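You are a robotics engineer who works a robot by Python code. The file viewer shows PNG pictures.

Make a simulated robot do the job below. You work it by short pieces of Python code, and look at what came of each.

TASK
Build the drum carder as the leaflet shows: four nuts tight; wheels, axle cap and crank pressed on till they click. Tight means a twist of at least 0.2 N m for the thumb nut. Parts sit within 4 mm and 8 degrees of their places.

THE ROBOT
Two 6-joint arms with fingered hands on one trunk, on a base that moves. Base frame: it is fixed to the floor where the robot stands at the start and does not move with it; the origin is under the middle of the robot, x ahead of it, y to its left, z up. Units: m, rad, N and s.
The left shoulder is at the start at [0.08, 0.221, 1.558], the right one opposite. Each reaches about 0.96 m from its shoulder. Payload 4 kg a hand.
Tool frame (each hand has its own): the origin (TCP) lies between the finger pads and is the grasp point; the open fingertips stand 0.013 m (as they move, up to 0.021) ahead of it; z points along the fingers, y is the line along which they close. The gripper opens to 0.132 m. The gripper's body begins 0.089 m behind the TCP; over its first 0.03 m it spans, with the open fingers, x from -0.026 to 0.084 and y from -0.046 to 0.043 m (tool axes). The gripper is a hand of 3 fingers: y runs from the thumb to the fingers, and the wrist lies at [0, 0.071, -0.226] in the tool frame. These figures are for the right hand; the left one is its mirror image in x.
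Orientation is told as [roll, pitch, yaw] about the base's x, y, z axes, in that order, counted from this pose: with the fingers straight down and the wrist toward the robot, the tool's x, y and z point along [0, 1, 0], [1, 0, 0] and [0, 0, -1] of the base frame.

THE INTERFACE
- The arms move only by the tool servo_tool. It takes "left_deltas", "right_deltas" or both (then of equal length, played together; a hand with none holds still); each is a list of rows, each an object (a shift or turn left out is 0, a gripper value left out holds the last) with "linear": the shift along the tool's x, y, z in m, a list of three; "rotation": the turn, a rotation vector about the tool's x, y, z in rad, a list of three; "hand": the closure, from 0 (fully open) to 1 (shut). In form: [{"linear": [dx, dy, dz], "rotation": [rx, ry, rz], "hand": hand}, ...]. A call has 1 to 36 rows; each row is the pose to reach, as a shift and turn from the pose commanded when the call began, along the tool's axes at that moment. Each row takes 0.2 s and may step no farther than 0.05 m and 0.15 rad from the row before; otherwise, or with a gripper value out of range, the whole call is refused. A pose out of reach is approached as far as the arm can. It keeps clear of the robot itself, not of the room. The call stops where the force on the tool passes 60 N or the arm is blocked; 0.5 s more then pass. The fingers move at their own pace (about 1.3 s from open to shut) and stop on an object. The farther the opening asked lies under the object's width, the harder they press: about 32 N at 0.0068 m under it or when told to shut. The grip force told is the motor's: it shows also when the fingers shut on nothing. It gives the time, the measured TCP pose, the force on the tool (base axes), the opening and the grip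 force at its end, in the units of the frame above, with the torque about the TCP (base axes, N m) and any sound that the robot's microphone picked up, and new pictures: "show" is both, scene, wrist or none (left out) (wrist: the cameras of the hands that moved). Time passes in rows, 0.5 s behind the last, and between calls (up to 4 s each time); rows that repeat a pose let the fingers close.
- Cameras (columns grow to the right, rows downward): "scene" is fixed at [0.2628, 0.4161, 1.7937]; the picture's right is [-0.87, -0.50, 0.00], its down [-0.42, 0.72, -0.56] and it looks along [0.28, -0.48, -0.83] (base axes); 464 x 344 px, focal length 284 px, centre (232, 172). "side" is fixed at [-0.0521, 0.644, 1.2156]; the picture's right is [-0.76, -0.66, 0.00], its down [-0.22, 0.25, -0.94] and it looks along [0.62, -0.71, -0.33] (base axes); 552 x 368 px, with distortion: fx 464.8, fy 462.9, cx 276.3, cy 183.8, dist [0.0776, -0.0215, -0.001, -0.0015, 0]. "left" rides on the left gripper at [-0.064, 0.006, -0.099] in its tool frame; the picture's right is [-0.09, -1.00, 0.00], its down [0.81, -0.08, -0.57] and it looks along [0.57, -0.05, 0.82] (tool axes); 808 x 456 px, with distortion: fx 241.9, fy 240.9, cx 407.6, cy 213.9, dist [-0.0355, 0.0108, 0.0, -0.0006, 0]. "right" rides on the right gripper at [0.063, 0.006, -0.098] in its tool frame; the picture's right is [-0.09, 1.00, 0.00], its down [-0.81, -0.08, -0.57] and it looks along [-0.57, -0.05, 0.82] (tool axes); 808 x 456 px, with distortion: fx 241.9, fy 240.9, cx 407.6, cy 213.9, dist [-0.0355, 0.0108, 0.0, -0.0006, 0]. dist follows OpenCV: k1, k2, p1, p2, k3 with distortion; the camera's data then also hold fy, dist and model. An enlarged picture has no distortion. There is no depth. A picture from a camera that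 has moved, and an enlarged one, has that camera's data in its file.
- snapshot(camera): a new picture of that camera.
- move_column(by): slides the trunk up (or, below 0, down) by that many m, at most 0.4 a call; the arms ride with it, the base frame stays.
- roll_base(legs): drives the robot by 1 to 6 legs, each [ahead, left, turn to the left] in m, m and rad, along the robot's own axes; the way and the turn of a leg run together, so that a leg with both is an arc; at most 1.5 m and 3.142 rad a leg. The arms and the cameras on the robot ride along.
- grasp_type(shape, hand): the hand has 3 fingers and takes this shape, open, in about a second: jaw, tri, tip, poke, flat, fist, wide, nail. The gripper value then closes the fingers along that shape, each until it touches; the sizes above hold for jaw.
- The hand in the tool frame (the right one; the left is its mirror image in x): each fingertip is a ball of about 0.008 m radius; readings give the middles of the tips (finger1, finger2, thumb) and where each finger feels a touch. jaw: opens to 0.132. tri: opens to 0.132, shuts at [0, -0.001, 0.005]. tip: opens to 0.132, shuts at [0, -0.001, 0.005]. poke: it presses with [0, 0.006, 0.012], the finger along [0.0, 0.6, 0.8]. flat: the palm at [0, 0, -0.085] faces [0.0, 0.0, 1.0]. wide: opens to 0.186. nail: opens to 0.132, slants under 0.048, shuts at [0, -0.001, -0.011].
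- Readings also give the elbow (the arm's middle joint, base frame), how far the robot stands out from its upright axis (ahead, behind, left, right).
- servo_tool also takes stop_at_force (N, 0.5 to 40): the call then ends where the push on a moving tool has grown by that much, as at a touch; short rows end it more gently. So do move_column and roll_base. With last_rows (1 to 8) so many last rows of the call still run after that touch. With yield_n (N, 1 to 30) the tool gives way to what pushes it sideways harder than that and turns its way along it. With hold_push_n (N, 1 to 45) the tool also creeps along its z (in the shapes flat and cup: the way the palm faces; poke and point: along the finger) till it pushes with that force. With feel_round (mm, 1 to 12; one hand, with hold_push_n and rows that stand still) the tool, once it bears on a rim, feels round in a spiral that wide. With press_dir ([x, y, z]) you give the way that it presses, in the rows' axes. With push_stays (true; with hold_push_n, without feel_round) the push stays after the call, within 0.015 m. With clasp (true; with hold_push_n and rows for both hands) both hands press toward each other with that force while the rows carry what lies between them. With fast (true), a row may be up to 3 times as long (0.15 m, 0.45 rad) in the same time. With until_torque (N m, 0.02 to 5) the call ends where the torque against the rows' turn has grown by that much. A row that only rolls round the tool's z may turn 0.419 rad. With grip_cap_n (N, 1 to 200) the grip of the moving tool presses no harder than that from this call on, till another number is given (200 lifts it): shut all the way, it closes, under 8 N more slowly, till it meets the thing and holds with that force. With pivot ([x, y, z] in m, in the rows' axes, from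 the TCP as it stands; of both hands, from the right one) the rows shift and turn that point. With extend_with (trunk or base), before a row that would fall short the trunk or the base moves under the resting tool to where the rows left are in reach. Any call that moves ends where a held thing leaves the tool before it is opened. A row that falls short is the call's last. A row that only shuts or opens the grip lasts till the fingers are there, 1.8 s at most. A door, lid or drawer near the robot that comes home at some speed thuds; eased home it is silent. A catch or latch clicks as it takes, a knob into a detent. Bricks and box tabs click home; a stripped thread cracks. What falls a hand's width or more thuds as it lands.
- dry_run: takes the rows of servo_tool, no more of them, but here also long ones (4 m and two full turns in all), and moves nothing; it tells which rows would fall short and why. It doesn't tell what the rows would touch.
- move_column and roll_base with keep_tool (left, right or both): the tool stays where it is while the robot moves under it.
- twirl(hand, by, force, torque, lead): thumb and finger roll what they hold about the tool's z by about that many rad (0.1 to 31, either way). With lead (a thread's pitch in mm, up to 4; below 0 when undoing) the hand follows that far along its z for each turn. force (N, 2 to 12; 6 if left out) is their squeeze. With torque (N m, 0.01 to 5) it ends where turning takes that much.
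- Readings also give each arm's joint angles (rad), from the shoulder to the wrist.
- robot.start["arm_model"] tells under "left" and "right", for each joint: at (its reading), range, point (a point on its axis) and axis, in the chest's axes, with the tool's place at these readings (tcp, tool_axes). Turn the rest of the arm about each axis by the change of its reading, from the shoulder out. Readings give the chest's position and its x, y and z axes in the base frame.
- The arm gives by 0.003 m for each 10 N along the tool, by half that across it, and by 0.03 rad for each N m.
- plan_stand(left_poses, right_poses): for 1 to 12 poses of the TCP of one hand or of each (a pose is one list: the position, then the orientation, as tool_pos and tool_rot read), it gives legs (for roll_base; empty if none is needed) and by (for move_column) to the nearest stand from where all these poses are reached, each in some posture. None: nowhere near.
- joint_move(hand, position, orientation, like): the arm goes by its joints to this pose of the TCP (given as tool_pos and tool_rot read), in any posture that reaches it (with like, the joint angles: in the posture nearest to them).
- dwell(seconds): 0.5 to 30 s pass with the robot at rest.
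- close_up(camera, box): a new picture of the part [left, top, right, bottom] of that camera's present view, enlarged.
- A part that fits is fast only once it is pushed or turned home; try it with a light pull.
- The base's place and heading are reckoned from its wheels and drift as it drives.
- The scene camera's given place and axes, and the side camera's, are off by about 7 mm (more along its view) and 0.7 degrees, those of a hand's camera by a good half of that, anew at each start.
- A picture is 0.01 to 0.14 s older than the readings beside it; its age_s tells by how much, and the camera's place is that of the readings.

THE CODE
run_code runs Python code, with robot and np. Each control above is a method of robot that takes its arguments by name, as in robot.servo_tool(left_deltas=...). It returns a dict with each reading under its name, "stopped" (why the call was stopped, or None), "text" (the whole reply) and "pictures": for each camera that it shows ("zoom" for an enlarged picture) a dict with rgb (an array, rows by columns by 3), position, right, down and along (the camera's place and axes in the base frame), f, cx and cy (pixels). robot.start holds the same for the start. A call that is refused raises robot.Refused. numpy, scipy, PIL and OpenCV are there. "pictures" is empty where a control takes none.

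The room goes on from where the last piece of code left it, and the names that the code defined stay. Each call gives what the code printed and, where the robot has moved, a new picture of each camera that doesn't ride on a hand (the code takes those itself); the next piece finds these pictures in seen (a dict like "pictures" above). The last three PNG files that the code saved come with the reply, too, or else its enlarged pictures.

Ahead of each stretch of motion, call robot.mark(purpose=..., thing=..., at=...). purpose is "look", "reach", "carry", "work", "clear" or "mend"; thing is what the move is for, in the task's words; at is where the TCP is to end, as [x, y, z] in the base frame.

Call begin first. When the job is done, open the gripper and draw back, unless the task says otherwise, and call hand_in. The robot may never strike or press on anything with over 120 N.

Request:
begin()

```text
The code runs in /workdir/runs/start0.
time_s: 0.0
left_tool_pos: [0.5997, 0.2194, 0.9424]
left_tool_rot: [0.0, -0.002, -0.002]
left_force: [-0.8, 0.0, 0.3]
left_torque: [0.01, 0.01, 0.0]
left_grip_width: 0.1318
left_gripper_force: 0.1
left_shape: jaw
left_fingertips: [[-0.0125, 0.0743, 0.0043], [0.0122, 0.0743, 0.0056], [0.0002, -0.0749, 0.0042]]
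left_joint angles: [0.0, 0.679, 0.0, 0.646, 0.0, -2.018, -0.002]
left_elbow: [0.342, 0.2205, 1.2893]
right_tool_pos: [0.3019, -0.5858, 0.9413]
right_tool_rot: [0.001, 0.001, -0.001]
right_force: [0.6, -0.2, -0.7]
right_torque: [-0.03, -0.01, 0.01]
right_grip_width: 0.1319
right_gripper_force: 0.1
right_shape: jaw
right_fingertips: [[0.0117, 0.0737, 0.0054], [-0.0119, 0.0742, 0.0052], [0.0006, -0.075, 0.0043]]
right_joint angles: [0.899, 0.227, 0.0, 1.36, -0.583, -1.995, -1.031]
right_elbow: [0.1528, -0.3155, 1.2004]
trunk travel left (down, up): [-0.811, 0.029]
robot x, y, heading: [0.0041, -0.0038, -0.002]
stands out: [0.725, 0.29, 0.291, 0.639]
chest position: [0.0037, -0.0008, 1.5586]
chest axes: [[1.0, 0.0, -0.0026], [0.0, 1.0, 0.0008], [0.0026, -0.0008, 1.0]]
at 0 s; pictures: scene, side
```

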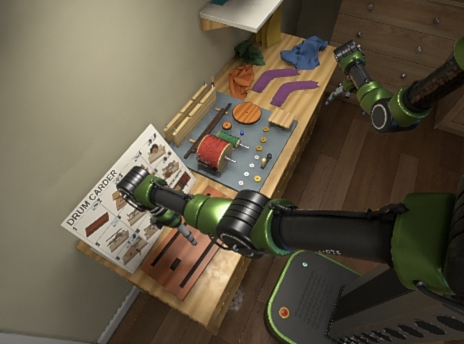

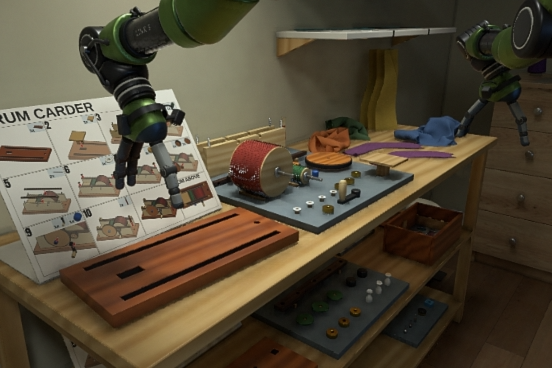

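```python
from PIL import Image
import cv2, json
def save(p,name,scale=1):
    im=Image.fromarray(np.asarray(p['rgb']).astype(np.uint8))
    if scale!=1: im=im.resize((int(im.width*scale),int(im.height*scale)),Image.LANCZOS)
    im.save(name)
print(robot.start.keys())
print(robot.start['arm_model'])
r=robot.snapshot(camera='left'); save(r['pictures']['left'],'a.png',1.5)
print({k:v for k,v in r['pictures']['left'].items() if k!='rgb'})
r=robot.close_up(camera='side',box=[0,85,230,285]); save(r['pictures']['zoom'],'b.png')
print({k:v for k,v in r['pictures']['zoom'].items() if k!='rgb'}, r['pictures']['zoom']['rgb'].shape)
r=robot.close_up(camera='scene',box=[55,115,205,280]); save(r['pictures']['zoom'],'c.png')
```

```text
dict_keys(['stopped', 'text', 'time_s', 'left_tool_pos', 'left_tool_rot', 'left_force', 'left_torque', 'left_grip_width', 'left_gripper_force', 'left_shape', 'left_fingertips', 'left_joint angles', 'left_elbow', 'right_tool_pos', 'right_tool_rot', 'right_force', 'right_torque', 'right_grip_width', 'right_gripper_force', 'right_shape', 'right_fingertips', 'right_joint angles', 'right_elbow', 'trunk travel left (down, up)', 'robot x, y, heading', 'stands out', 'chest position', 'chest axes', 'pictures', 'arm_model'])
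{'left': {'at': [0.00017, 0.67823, 0.0, 0.64612, 0.0, -2.01847, -0.00175], 'range': [[-1.8675, 1.8675], [-1.15192, 2.16421], [0.0, 0.0], [0.03491, 2.56563], [-2.86234, 2.86234], [-2.00713, 2.00713], [-3.00197, 3.00197]], 'point': [[0.0756, 0.2222, 0.1038], [0.0759, 0.2221, 0.0002], [0.1467, 0.2221, -0.0873], [0.3414, 0.222, -0.2674], [0.4385, 0.2219, -0.3306], [0.6642, 0.2219, -0.3868], [0.6195, 0.2219, -0.4407]], 'axis': [[-0.0026, 0.0008, 1.0], [0.0001, -1.0, 0.0008], [0.0, 0.0, 0.0], [0.0001, -1.0, 0.0008], [-0.9704, 0.0001, 0.2415], [0.0002, -1.0, 0.0009], [0.6377, 0.0008, 0.7703]], 'slides': [False, False, False, False, False, False, False], 'tcp': [0.5949, 0.2215, -0.6129], 'tool_axes': [[0.0012, 1.0, -0.0021], [1.0, -0.0012, 0.0066], [0.0066, -0.0021, -1.0]]}, 'right': {'at': [0.89832, 0.22689, 0.0, 1.35891, -0.58294, -1.99439, -1.03149], 'range': [[-1.8675, 1.8675], [-1.15192, 2.16421], [0.0, 0.0], [0.03491, 2.56563], [-2.86234, 2.86234], [-2.00713, 2.00713], [-3.00197, 3.00197]], 'point': [[0.0756, -0.2194, 0.1041], [0.0759, -0.2195, 0.0005], [0.092, -0.2394, -0.109], [0.1524, -0.3147, -0.356], [0.221, -0.4008, -0.3921], [0.3659, -0.5827, -0.3881], [0.3211, -0.5828, -0.4419]], 'axis': [[0.0026, -0.0008, -1.0], [-0.7823, -0.6229, -0.0015], [0.0, 0.0, 0.0], [-0.7823, -0.6229, -0.0015], [0.6228, -0.7822, 0.0172], [-0.6596, -0.5131, 0.5492], [-0.6395, -0.0007, -0.7688]], 'slides': [False, False, False, False, False, False, False], 'tcp': [0.2961, -0.5829, -0.614], 'tool_axes': [[0.0, 1.0, -0.0009], [1.0, 0.0, 0.0043], [0.0043, -0.0009, -1.0]]}}
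{'position': array([0.607 , 0.155 , 1.0407]), 'right': array([-0.9959, -0.0907, -0.001 ]), 'down': array([-0.0747,  0.8147,  0.5751]), 'along': array([-0.0513,  0.5728, -0.8181]), 'f': 241.9, 'cx': 407.6, 'cy': 213.9, 'fy': 240.9, 'dist': array([-0.0355,  0.0108,  0.    , -0.0006,  0.    ]), 'model': 'radial', 'age_s': 0.12}
{'position': array([-0.0521,  0.644 ,  1.2156]), 'right': array([-0.7553, -0.6554,  0.    ]), 'down': array([-0.2158,  0.2487, -0.9442]), 'along': array([ 0.6189, -0.7131, -0.3293]), 'f': 865.9, 'cx': 509.7, 'cy': 183.6, 'age_s': 0.097} (372, 552, 3)
at 0 s; pictures: a.png, b.png, c.png
```

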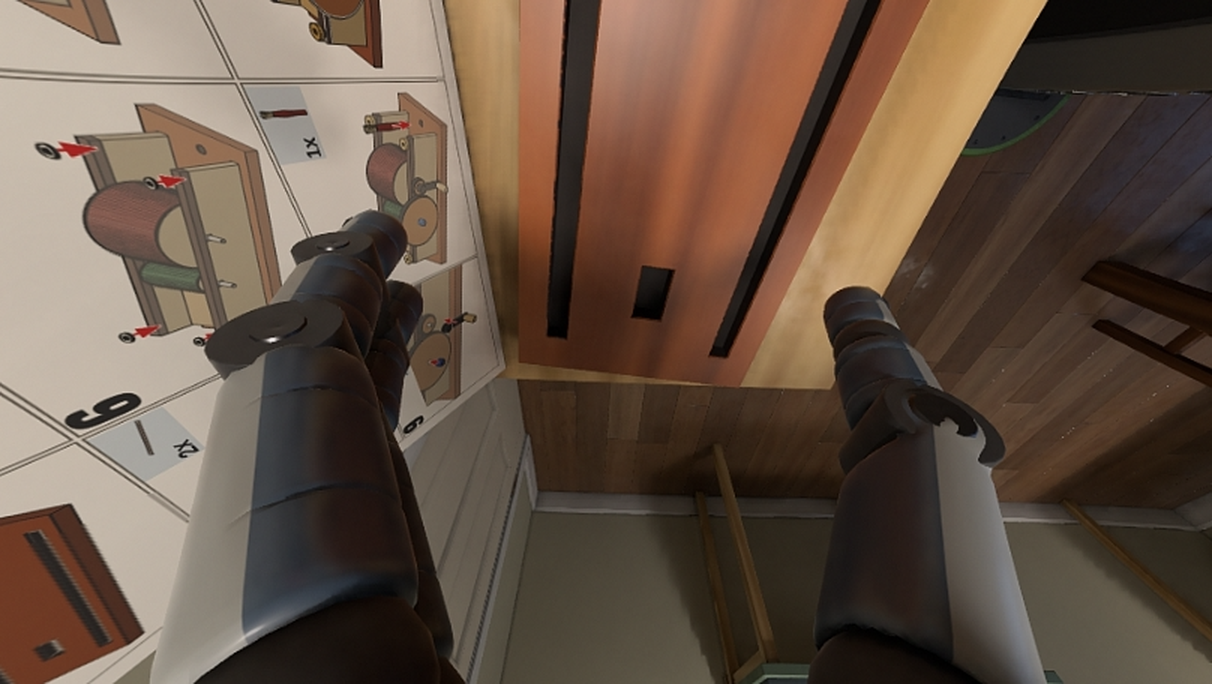

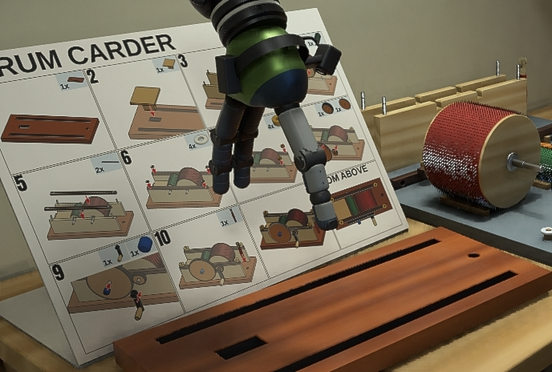

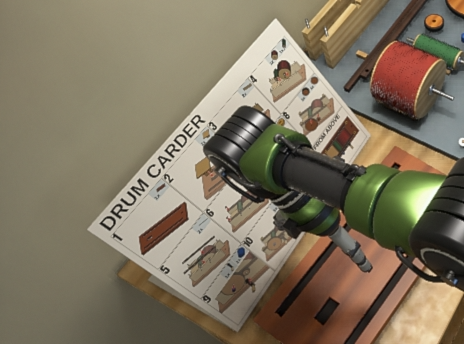

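```python
def zoom(cam,box,name=None,scale=1):
    r=robot.close_up(camera=cam,box=box); p=r['pictures']['zoom']
    if name: save(p,name,scale)
    return p
p=zoom('side',[0,112,92,173],'a.png',2)
p=zoom('side',[10,165,102,226],'b.png',2)
p=zoom('side',[20,212,112,273],'c.png',2)
```

```text
at 0 s; pictures: a.png, b.png, c.png
```

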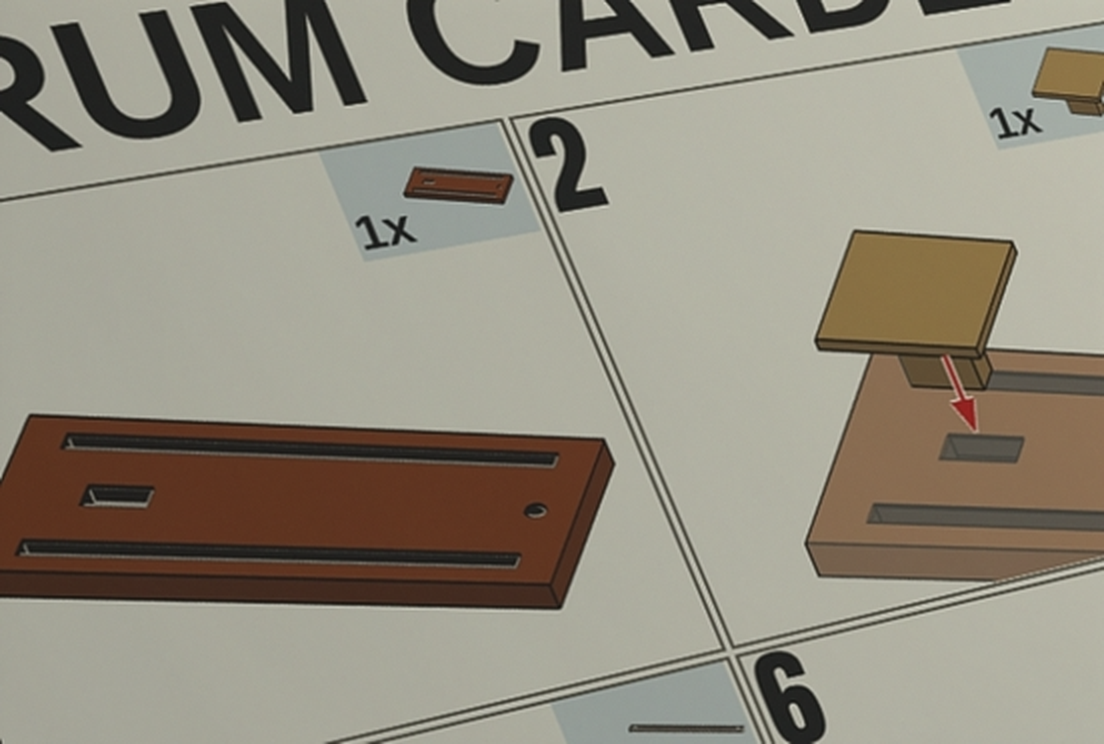

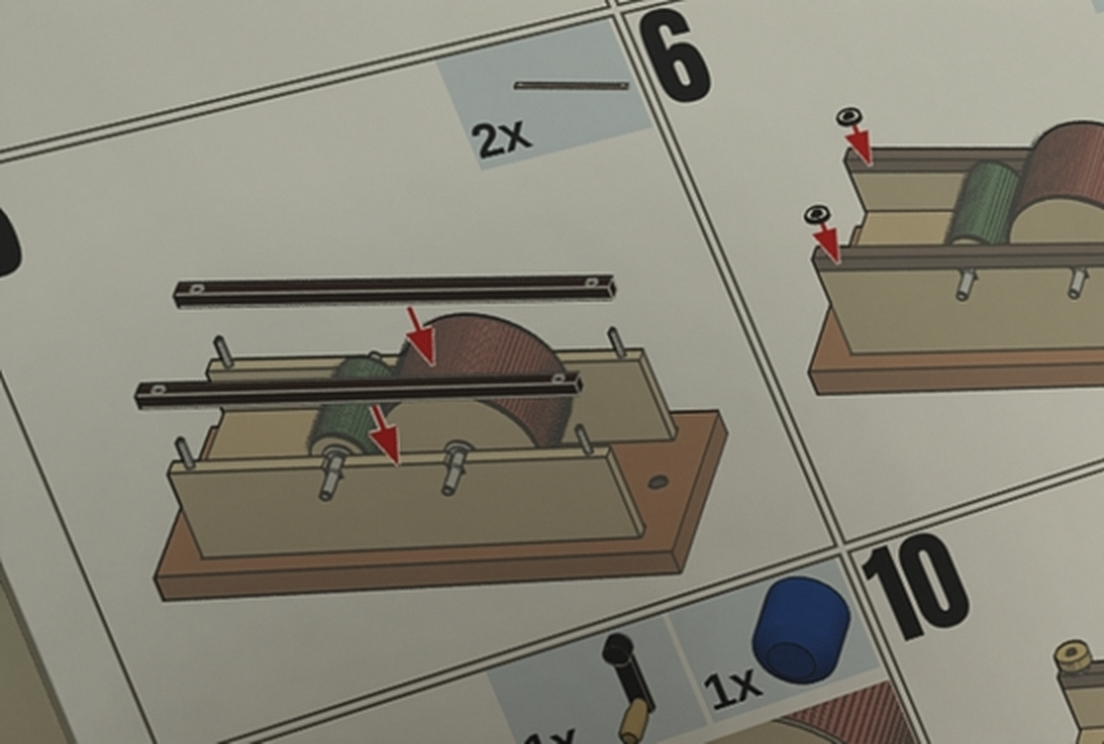

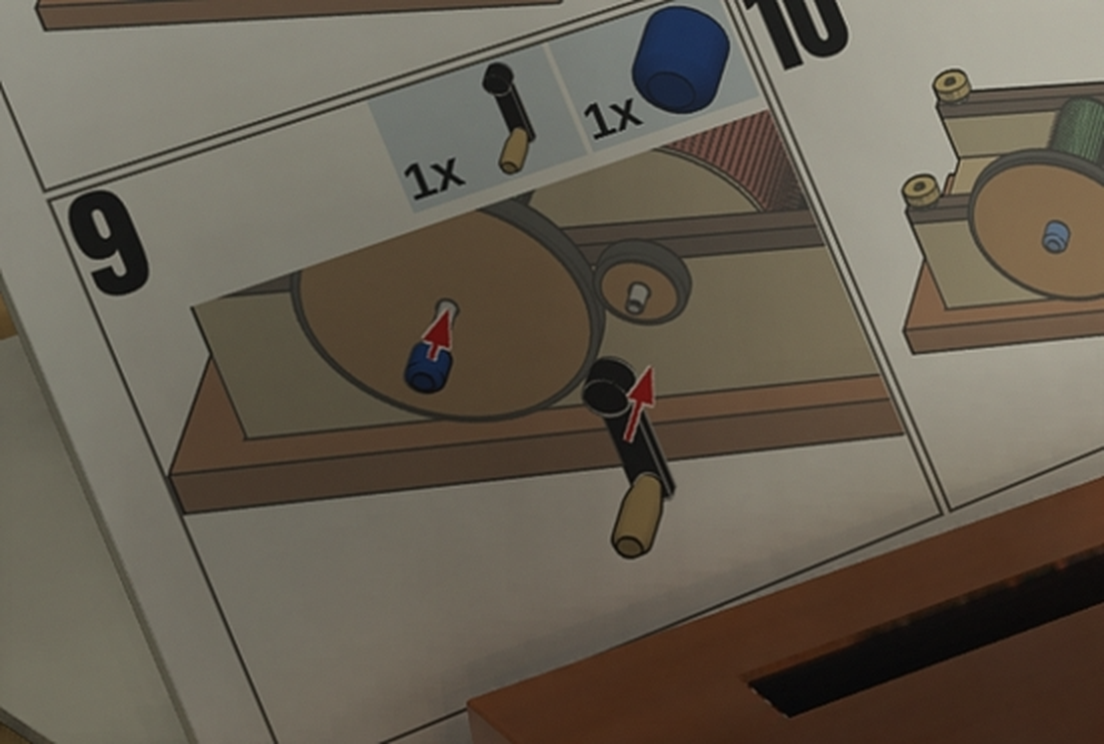

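```python
p=zoom('side',[70,195,162,256],'a.png',2)
p=zoom('side',[130,170,222,231],'b.png',2)
p=zoom('side',[125,105,217,190],'c.png',2)
```

```text
at 0 s; pictures: a.png, b.png, c.png
```

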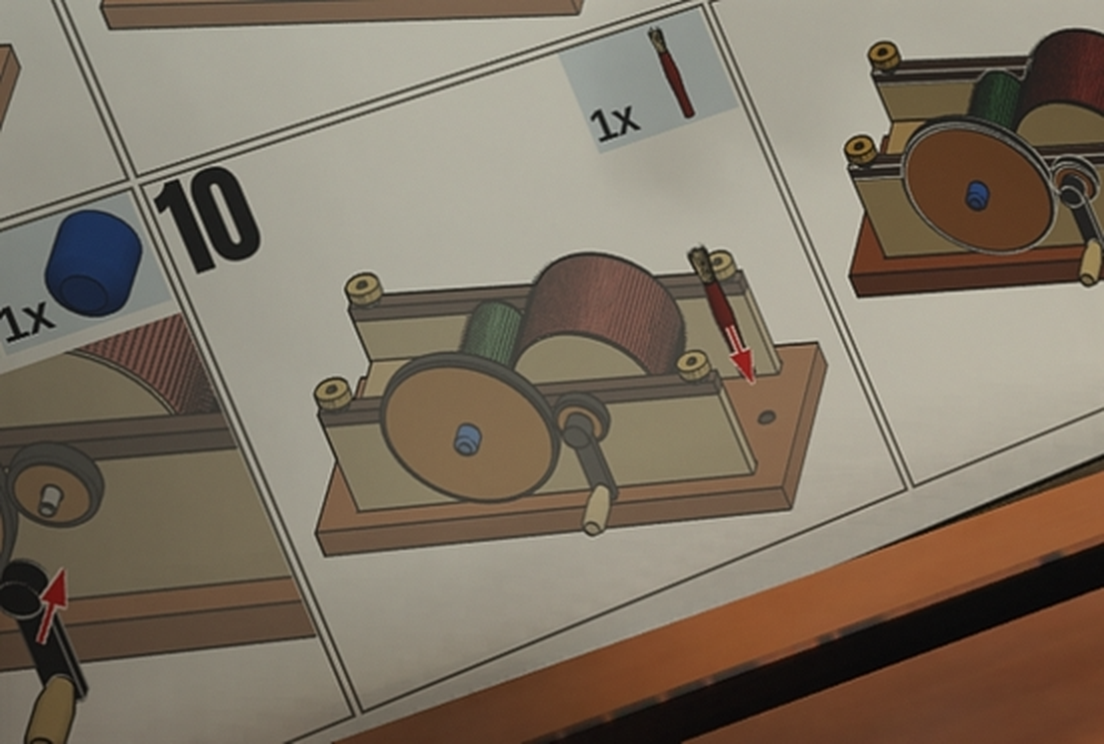

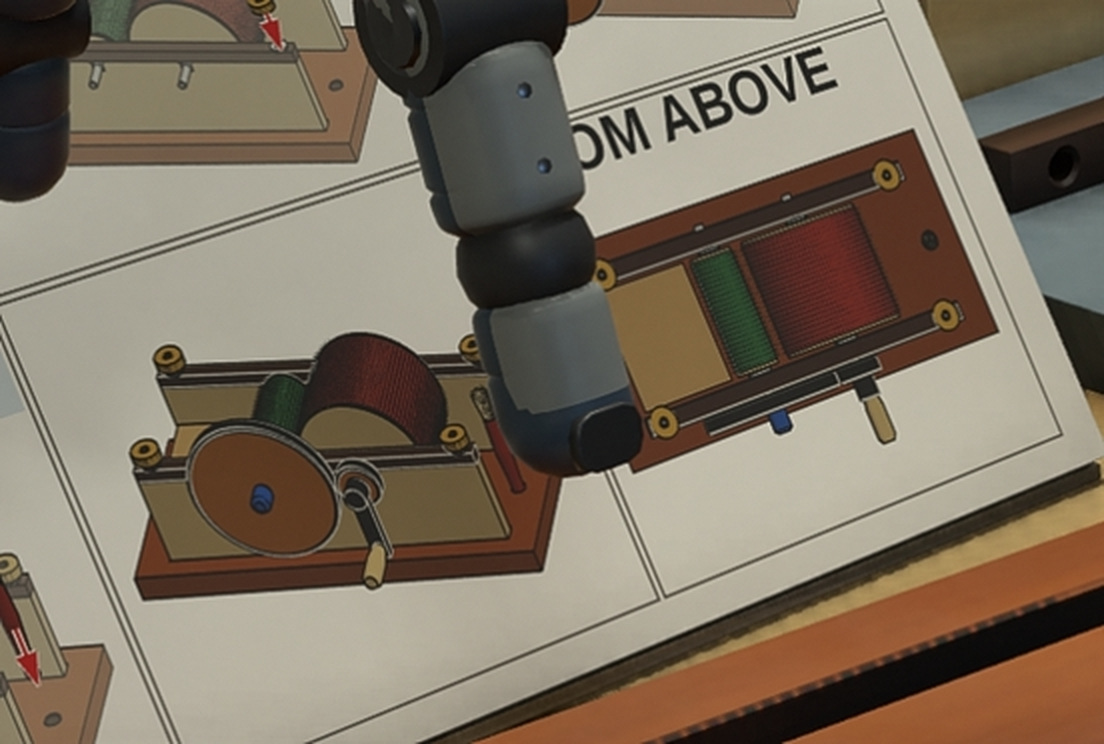

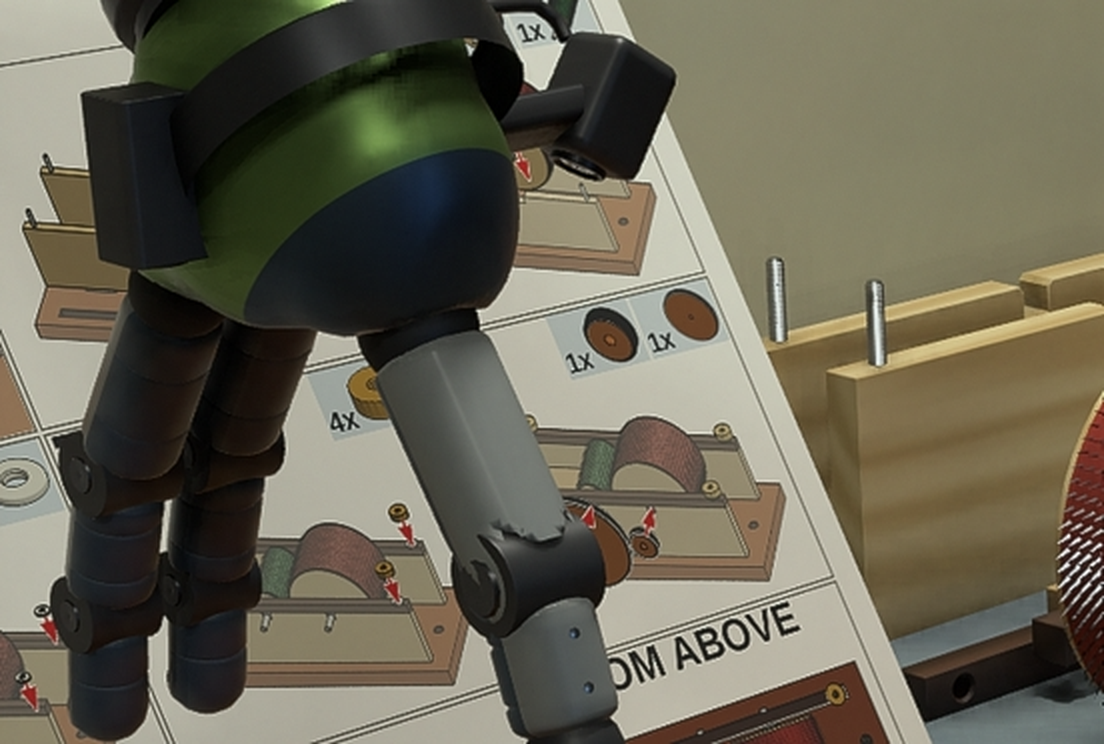

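```python
p=zoom('side',[190,110,310,210],'a.png',2)
p=zoom('side',[280,130,420,230],'b.png',2)
p=zoom('scene',[160,80,305,200],'c.png',2.5)
```

```text
at 0 s; pictures: a.png, b.png, c.png
```

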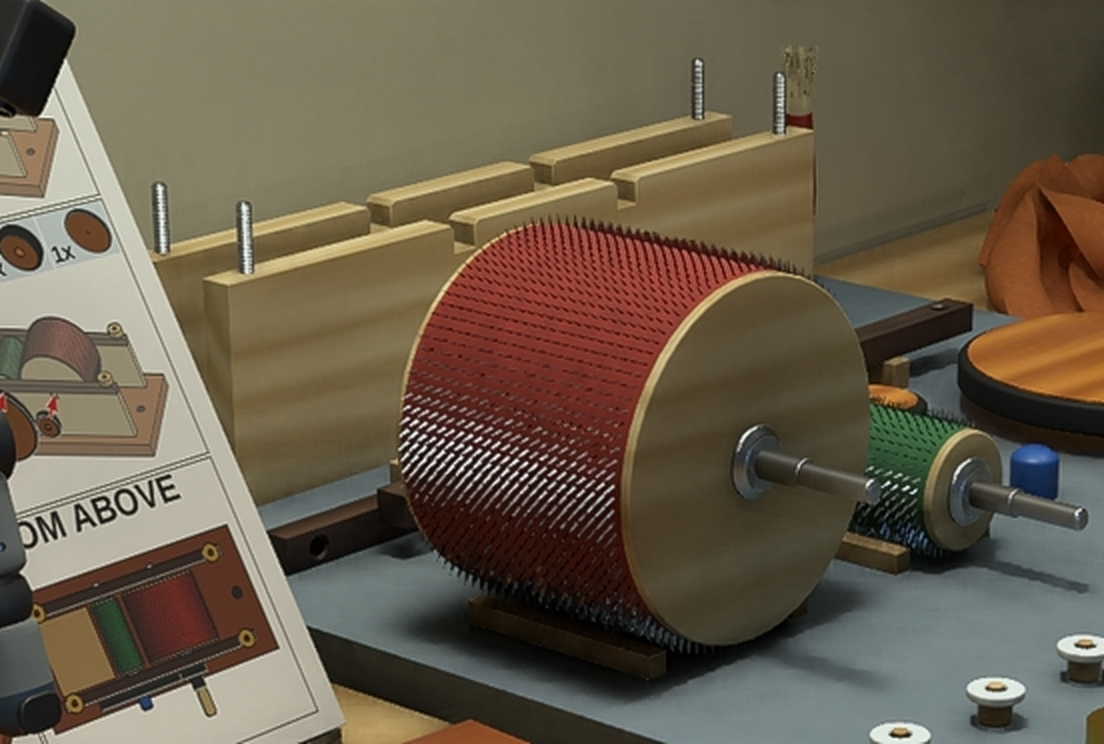

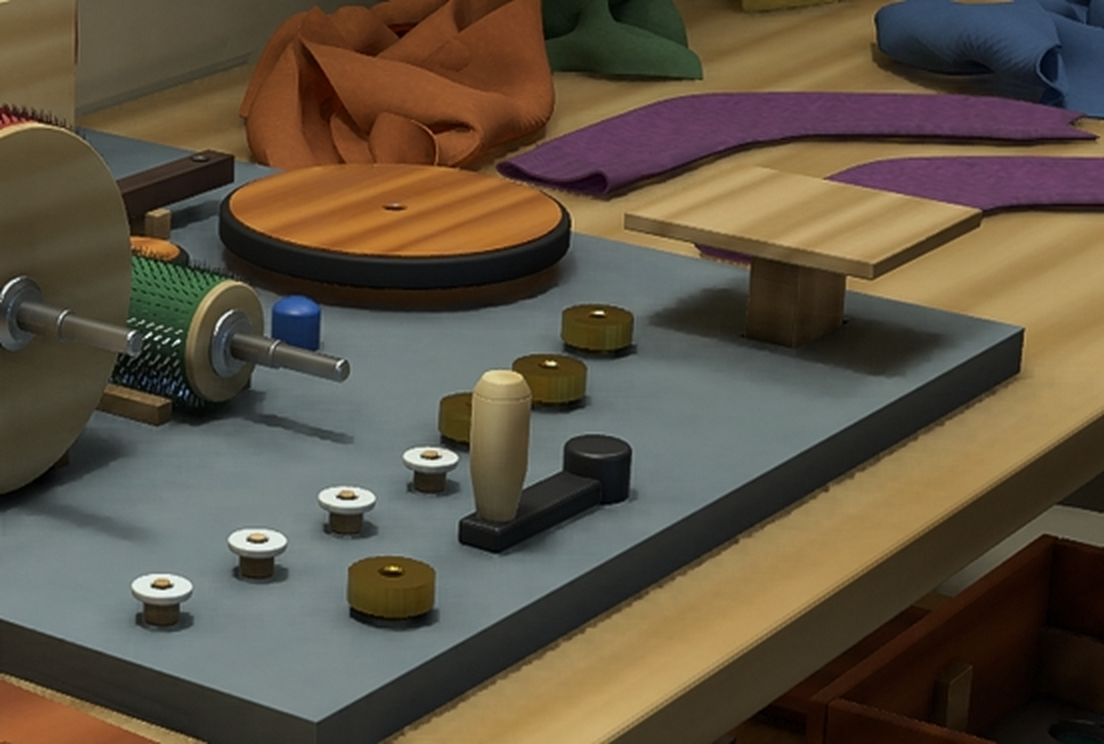

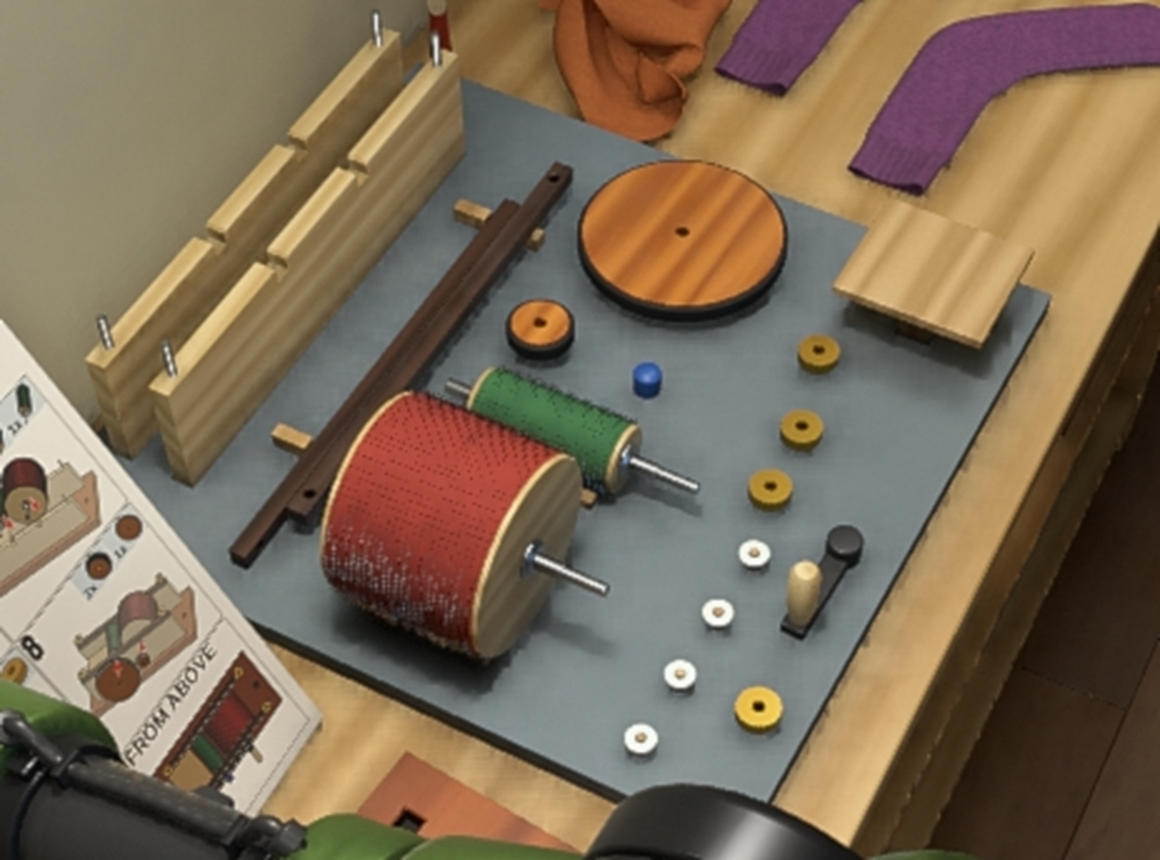

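```python
p=zoom('scene',[160,85,245,150],'a.png',2.5)
p=zoom('scene',[215,135,292,195],'b.png',2.5)
p=zoom('scene',[215,92,300,155],'c.png',2.5)
```

```text
at 0 s; pictures: a.png, b.png, c.png
```

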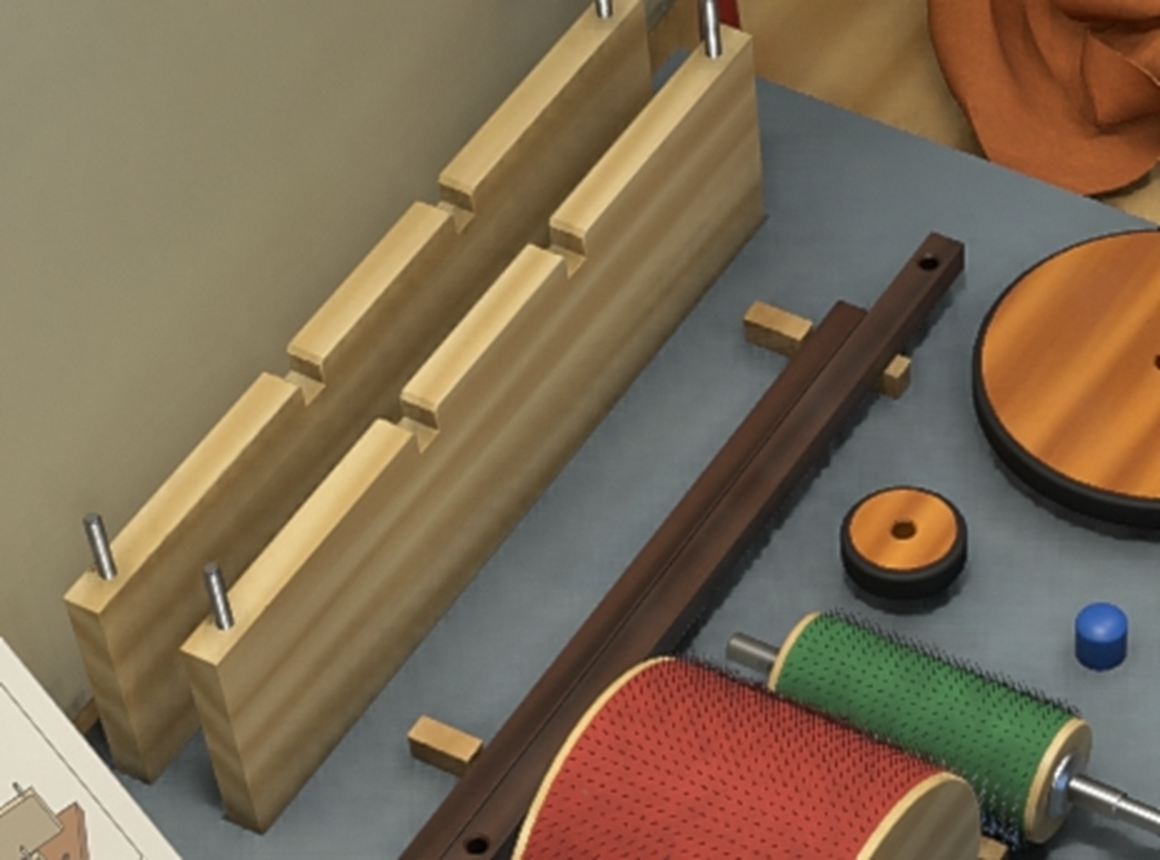

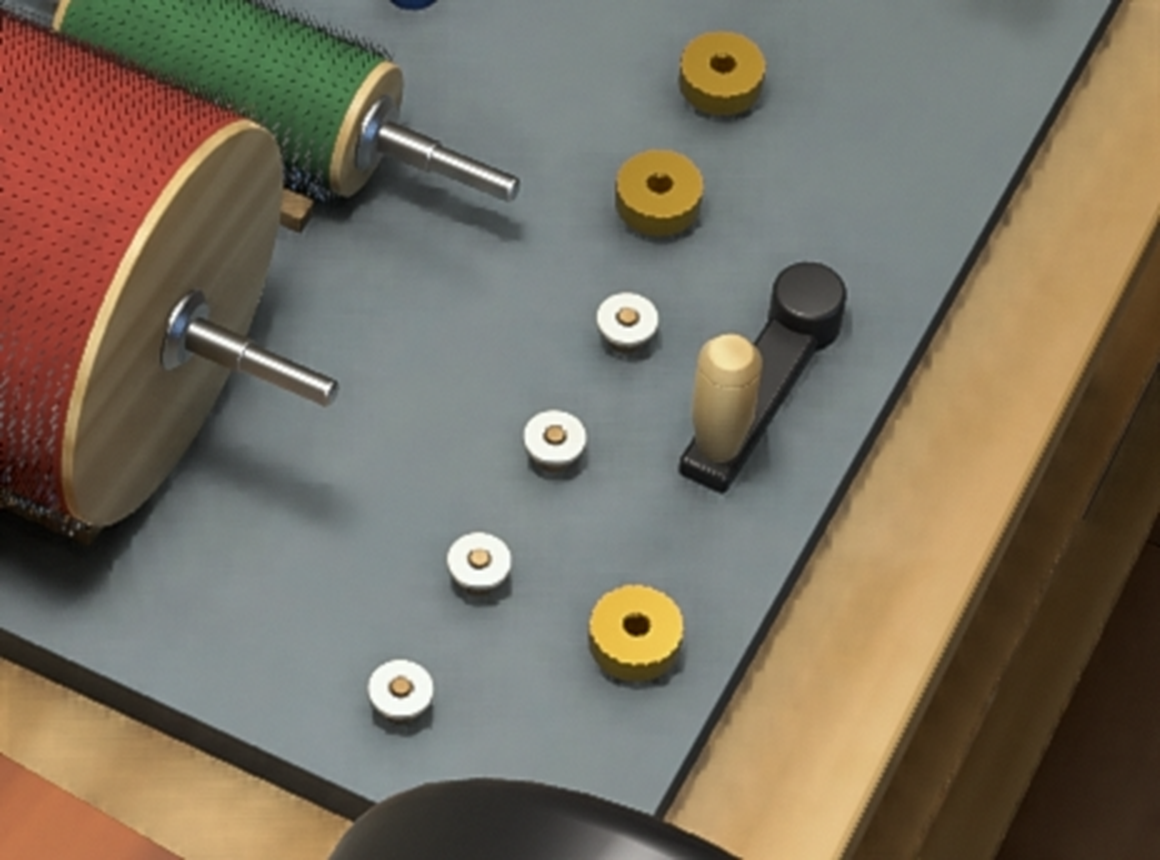

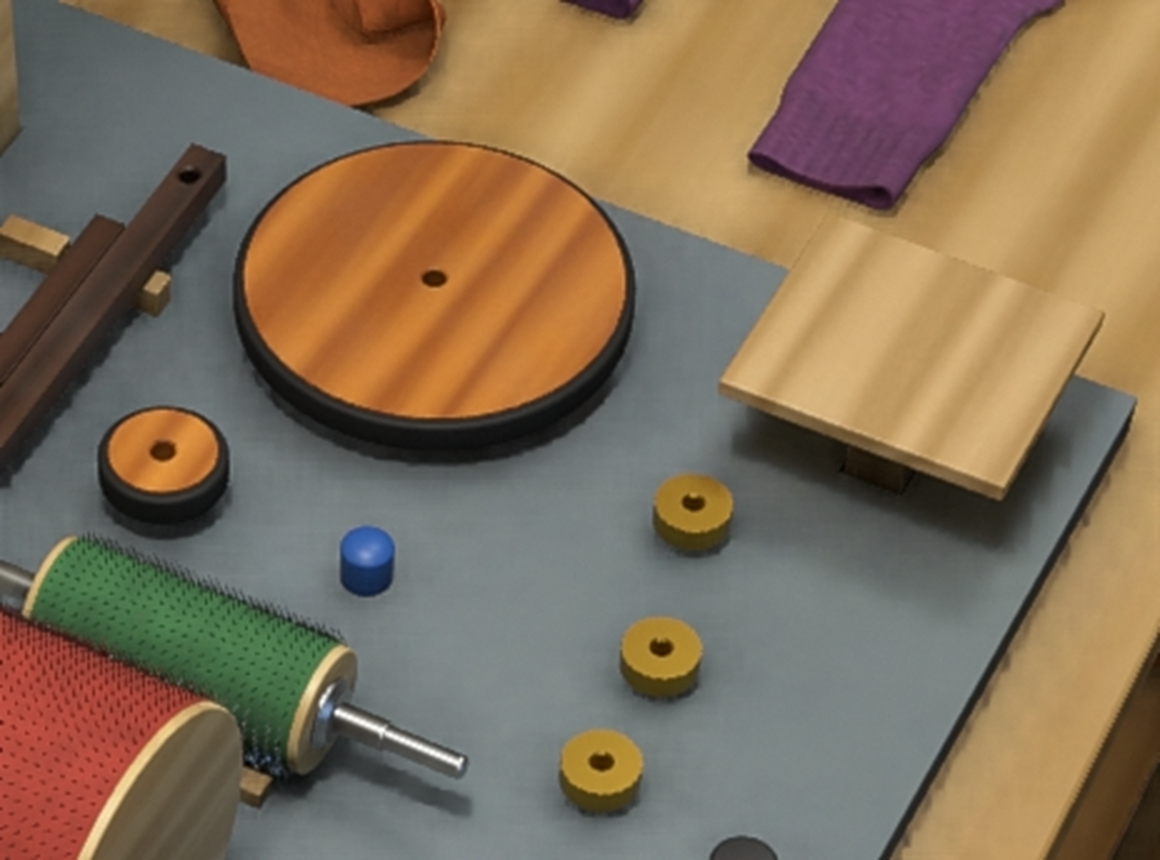

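```python
from scipy.spatial.transform import Rotation as Rot
from scipy.optimize import least_squares
np.set_printoptions(precision=4,suppress=True,linewidth=160)
PICS={}
def Z(cam,box,key,name=None,scale=2):
    p=robot.close_up(camera=cam,box=box)['pictures']['zoom']; p=dict(p); p['scale']=scale; p['cam']=cam
    PICS[key]=p
    if name: save(p,name,scale)
    return p
def camR(p):
    R=np.array([p['right'],p['down'],p['along']]).T
    U,S,Vt=np.linalg.svd(R); return U@Vt
def ray0(p,u,v):
    s=p.get('scale',1)
    u=(u+0.5)/s-0.5; v=(v+0.5)/s-0.5
    fy=p.get('fy',p['f'])
    if 'dist' in p and p['dist'] is not None:
        K=np.array([[p['f'],0,p['cx']],[0,fy,p['cy']],[0,0,1]])
        xy=cv2.undistortPoints(np.array([[[u,v]]],float),K,np.array(p['dist']))[0,0]
    else: xy=np.array([(u-p['cx'])/p['f'],(v-p['cy'])/fy])
    d=np.array([xy[0],xy[1],1.0]); return d/np.linalg.norm(d)
def ray(p,u,v):
    return np.array(p['position'],float),camR(p)@ray0(p,u,v)
def tri(*obs):
    A=np.zeros((3,3));b=np.zeros(3); rays=[]
    for k,u,v in obs:
        o,d=ray(PICS[k] if isinstance(k,str) else k,u,v); M=np.eye(3)-np.outer(d,d); A+=M;b+=M@o; rays.append((o,d))
    P=np.linalg.solve(A,b)
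    return P,[float(np.round(1000*np.linalg.norm(np.cross(P-o,d)),1)) for o,d in rays]
def onz(k,u,v,z):
    o,d=ray(PICS[k] if isinstance(k,str) else k,u,v); return o+d*(z-o[2])/d[2]
p=Z('side',[190,110,310,210],'sd1');print({k:v for k,v in p.items() if k!='rgb'})
Z('side',[280,130,420,230],'sd2')
Z('scene',[160,80,305,200],'sc1',scale=2.5)
Z('scene',[160,85,245,150],'sc2',scale=2.5)
Z('scene',[215,135,292,195],'sc3',scale=2.5)
Z('scene',[215,92,300,155],'sc4',scale=2.5)
Z('side',[50,195,310,335],'sd3','a.png',2.5)
Z('scene',[130,175,250,310],'sc5','b.png',2.5)
for n,o in dict(
 mat_front_right=[('sd2',1023,327),('sc4',1135,398)],
 tray_nearleft=[('sd2',873,265),('sc4',1003,488)],
 tray_farleft=[('sd2',625,213),('sc4',720,384)],
 tray_nearright=[('sd2',981,211),('sc4',1103,313)],
 bigwheel=[('sd2',395,207),('sc4',433,278)],
 nut1=[('sd2',597,314),('sc4',693,501)],
 nut2=[('sd2',550,364),('sc4',661,647)],
 nut4=[('sd2',392,570),('sc3',636,624)],
 w1=[('sd2',431,455),('sc3',627,316)],
 w2=[('sd2',346,494),('sc3',555,434)],
 w3=[('sd2',257,538),('sc3',479,558)],
 w4=[('sd2',162,583),('sc3',400,686)],
 crankhub=[('sd2',597,446),('sc3',808,293)],
 crankknob=[('sd2',501,377),('sc3',731,350)],
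 smallaxle=[('sd2',342,370),('sc3',514,187)],
 bigaxle=[('sd2',134,342),('sc3',332,393)],
 cap=[('sd2',296,302),('sc4',367,543)],
 studA1=[('sd1',244,203),('sc2',211,567)],
 studB1=[('sd1',159,184),('sc2',92,518)],
 studA2b=[('sd1',779,132),('sc2',713,54)],
 studA1b=[('sd1',247,273),('sc2',225,626)],
 studB1b=[('sd1',162,252),('sc2',108,577)],
 railhole=[('sd1',938,306),('sc2',928,262)],
).items(): print(n,*tri(*o))
```

```text
{'position': array([-0.0521,  0.644 ,  1.2156]), 'right': array([-0.7553, -0.6554,  0.    ]), 'down': array([-0.2158,  0.2487, -0.9442]), 'along': array([ 0.6189, -0.7131, -0.3293]), 'f': 1726.2, 'cx': 373.0, 'cy': 274.4, 'age_s': 0.097, 'scale': 2, 'cam': 'side'}
mat_front_right [ 0.4723 -0.5609  0.8096] [6.0, 6.0]
tray_nearleft [ 0.4842 -0.4555  0.8562] [6.1, 6.1]
tray_farleft [ 0.5835 -0.4497  0.8579] [5.9, 5.9]
tray_nearright [ 0.4869 -0.5456  0.8561] [5.8, 5.8]
bigwheel [ 0.6995 -0.4673  0.8344] [5.6, 5.6]
nut1 [ 0.5791 -0.4273  0.8246] [6.3, 6.3]
nut2 [ 0.5596 -0.3641  0.8253] [6.2, 6.2]
nut4 [ 0.4885 -0.1658  0.8259] [6.8, 6.8]
w1 [ 0.5409 -0.2631  0.8233] [6.5, 6.5]
w2 [ 0.5394 -0.2134  0.8241] [6.9, 6.9]
w3 [ 0.5379 -0.1642  0.8239] [6.9, 6.9]
w4 [ 0.5364 -0.1151  0.8244] [7.0, 7.0]
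crankhub [ 0.4968 -0.2941  0.8285] [6.4, 6.4]
crankknob [ 0.4978 -0.2359  0.8673] [6.8, 6.8]
smallaxle [ 0.5881 -0.2779  0.8388] [6.8, 6.8]
bigaxle [ 0.5835 -0.1586  0.8795] [6.8, 6.8]
cap [ 0.6624 -0.3517  0.8299] [6.3, 6.3]
studA1 [ 0.8721 -0.1552  0.9259] [5.9, 5.9]
studB1 [ 0.9163 -0.153   0.9264] [5.8, 5.8]
studA2b [ 0.8822 -0.4617  0.8999] [5.3, 5.3]
studA1b [ 0.871  -0.154   0.9005] [5.9, 5.9]
studB1b [ 0.9151 -0.1516  0.9013] [5.9, 5.9]
railhole [ 0.7971 -0.4655  0.8379] [6.0, 6.0]
at 0 s; pictures: a.png, b.png
```

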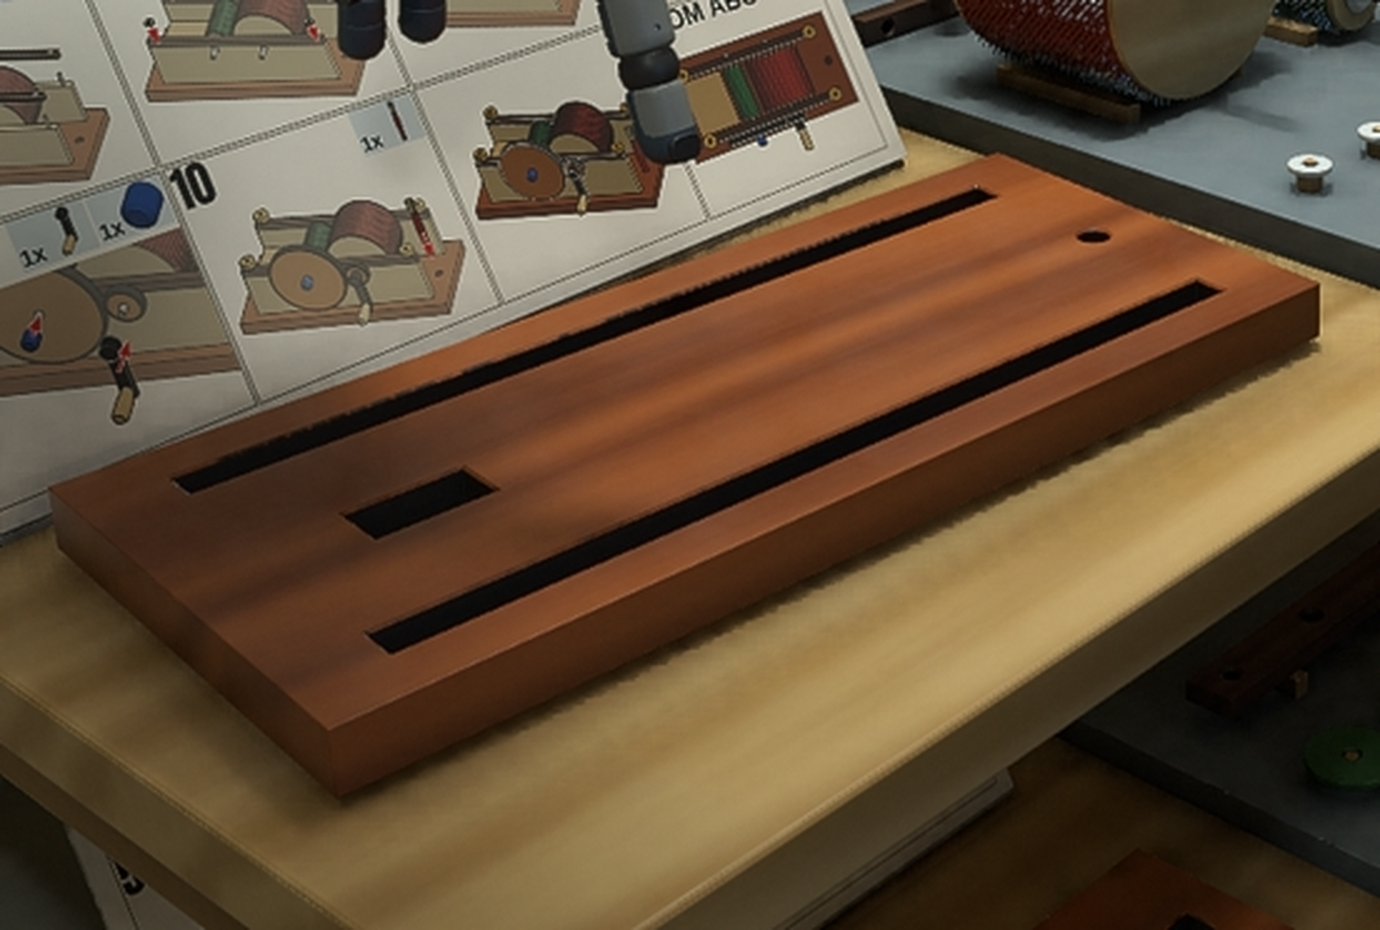

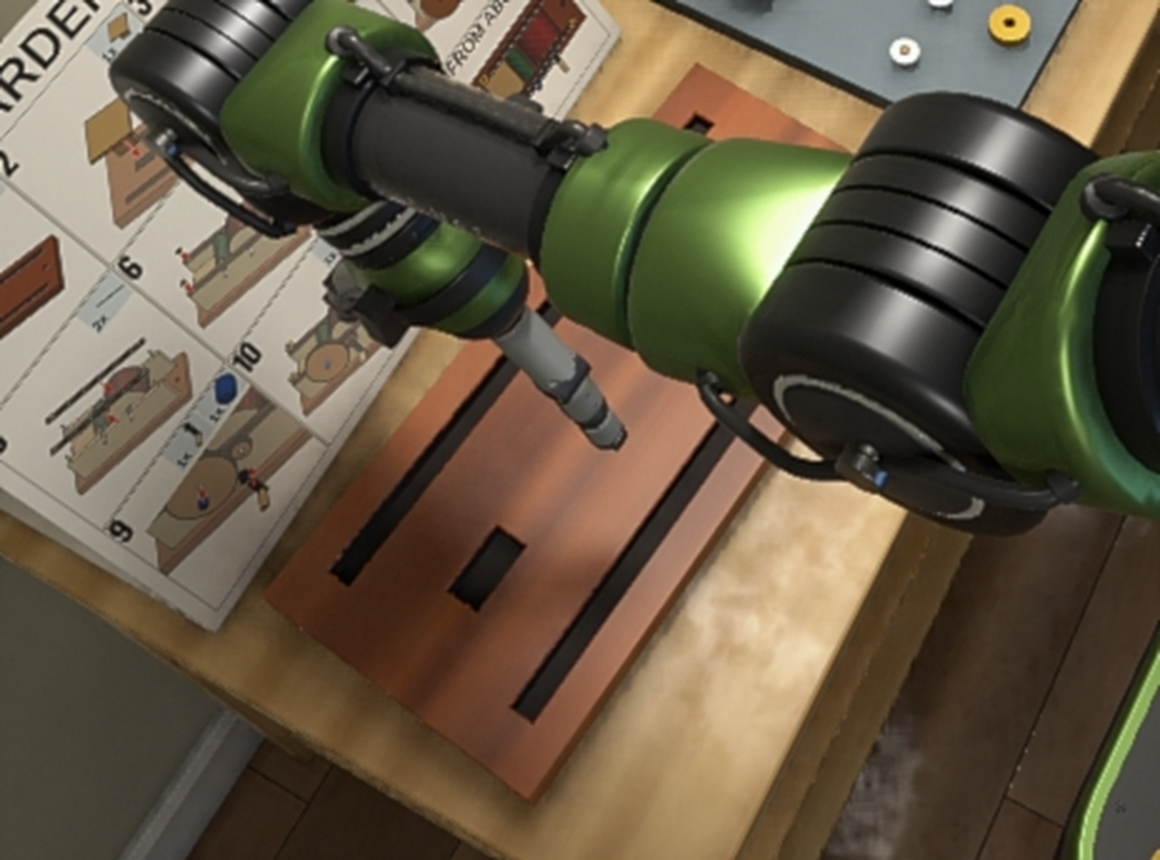

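```python
S0=robot.start
def S(cam,key,name=None,scale=1.5):
    p=dict(robot.snapshot(camera=cam)['pictures'][cam]); p['scale']=scale; p['cam']=cam; PICS[key]=p
    if name: save(p,name,scale)
    return p
S('right','r0','a.png')
S('left','l0')
Z('left',[320,130,540,280],'l1','b.png',1.5)
Z('left',[150,0,700,300],'l2','c.png',1.5)
for k in ['r0','l0','l1','l2']: print({a:v for a,v in PICS[k].items() if a!='rgb'})
```

```text
{'position': array([ 0.3085, -0.5224,  1.0389]), 'right': array([ 0.9957, -0.093 , -0.0016]), 'down': array([-0.0752, -0.8143,  0.5755]), 'along': array([-0.0549, -0.5729, -0.8178]), 'f': 241.9, 'cx': 407.6, 'cy': 213.9, 'fy': 240.9, 'dist': array([-0.0355,  0.0108,  0.    , -0.0006,  0.    ]), 'model': 'radial', 'age_s': 0.111, 'scale': 1.5, 'cam': 'right'}
{'position': array([0.607 , 0.155 , 1.0407]), 'right': array([-0.9959, -0.0907, -0.001 ]), 'down': array([-0.0747,  0.8147,  0.5751]), 'along': array([-0.0513,  0.5728, -0.8181]), 'f': 241.9, 'cx': 407.6, 'cy': 213.9, 'fy': 240.9, 'dist': array([-0.0355,  0.0108,  0.    , -0.0006,  0.    ]), 'model': 'radial', 'age_s': 0.12, 'scale': 1.5, 'cam': 'left'}
{'position': array([0.607 , 0.155 , 1.0407]), 'right': array([-0.9959, -0.0907, -0.001 ]), 'down': array([-0.0747,  0.8147,  0.5751]), 'along': array([-0.0513,  0.5728, -0.8181]), 'f': 721.3, 'cx': 335.1, 'cy': 254.8, 'age_s': 0.12, 'scale': 1.5, 'cam': 'left'}
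{'position': array([0.607 , 0.155 , 1.0407]), 'right': array([-0.9959, -0.0907, -0.001 ]), 'down': array([-0.0747,  0.8147,  0.5751]), 'along': array([-0.0513,  0.5728, -0.8181]), 'f': 345.1, 'cx': 377.2, 'cy': 321.3, 'age_s': 0.12, 'scale': 1.5, 'cam': 'left'}
at 0 s; pictures: a.png, b.png, c.png
```

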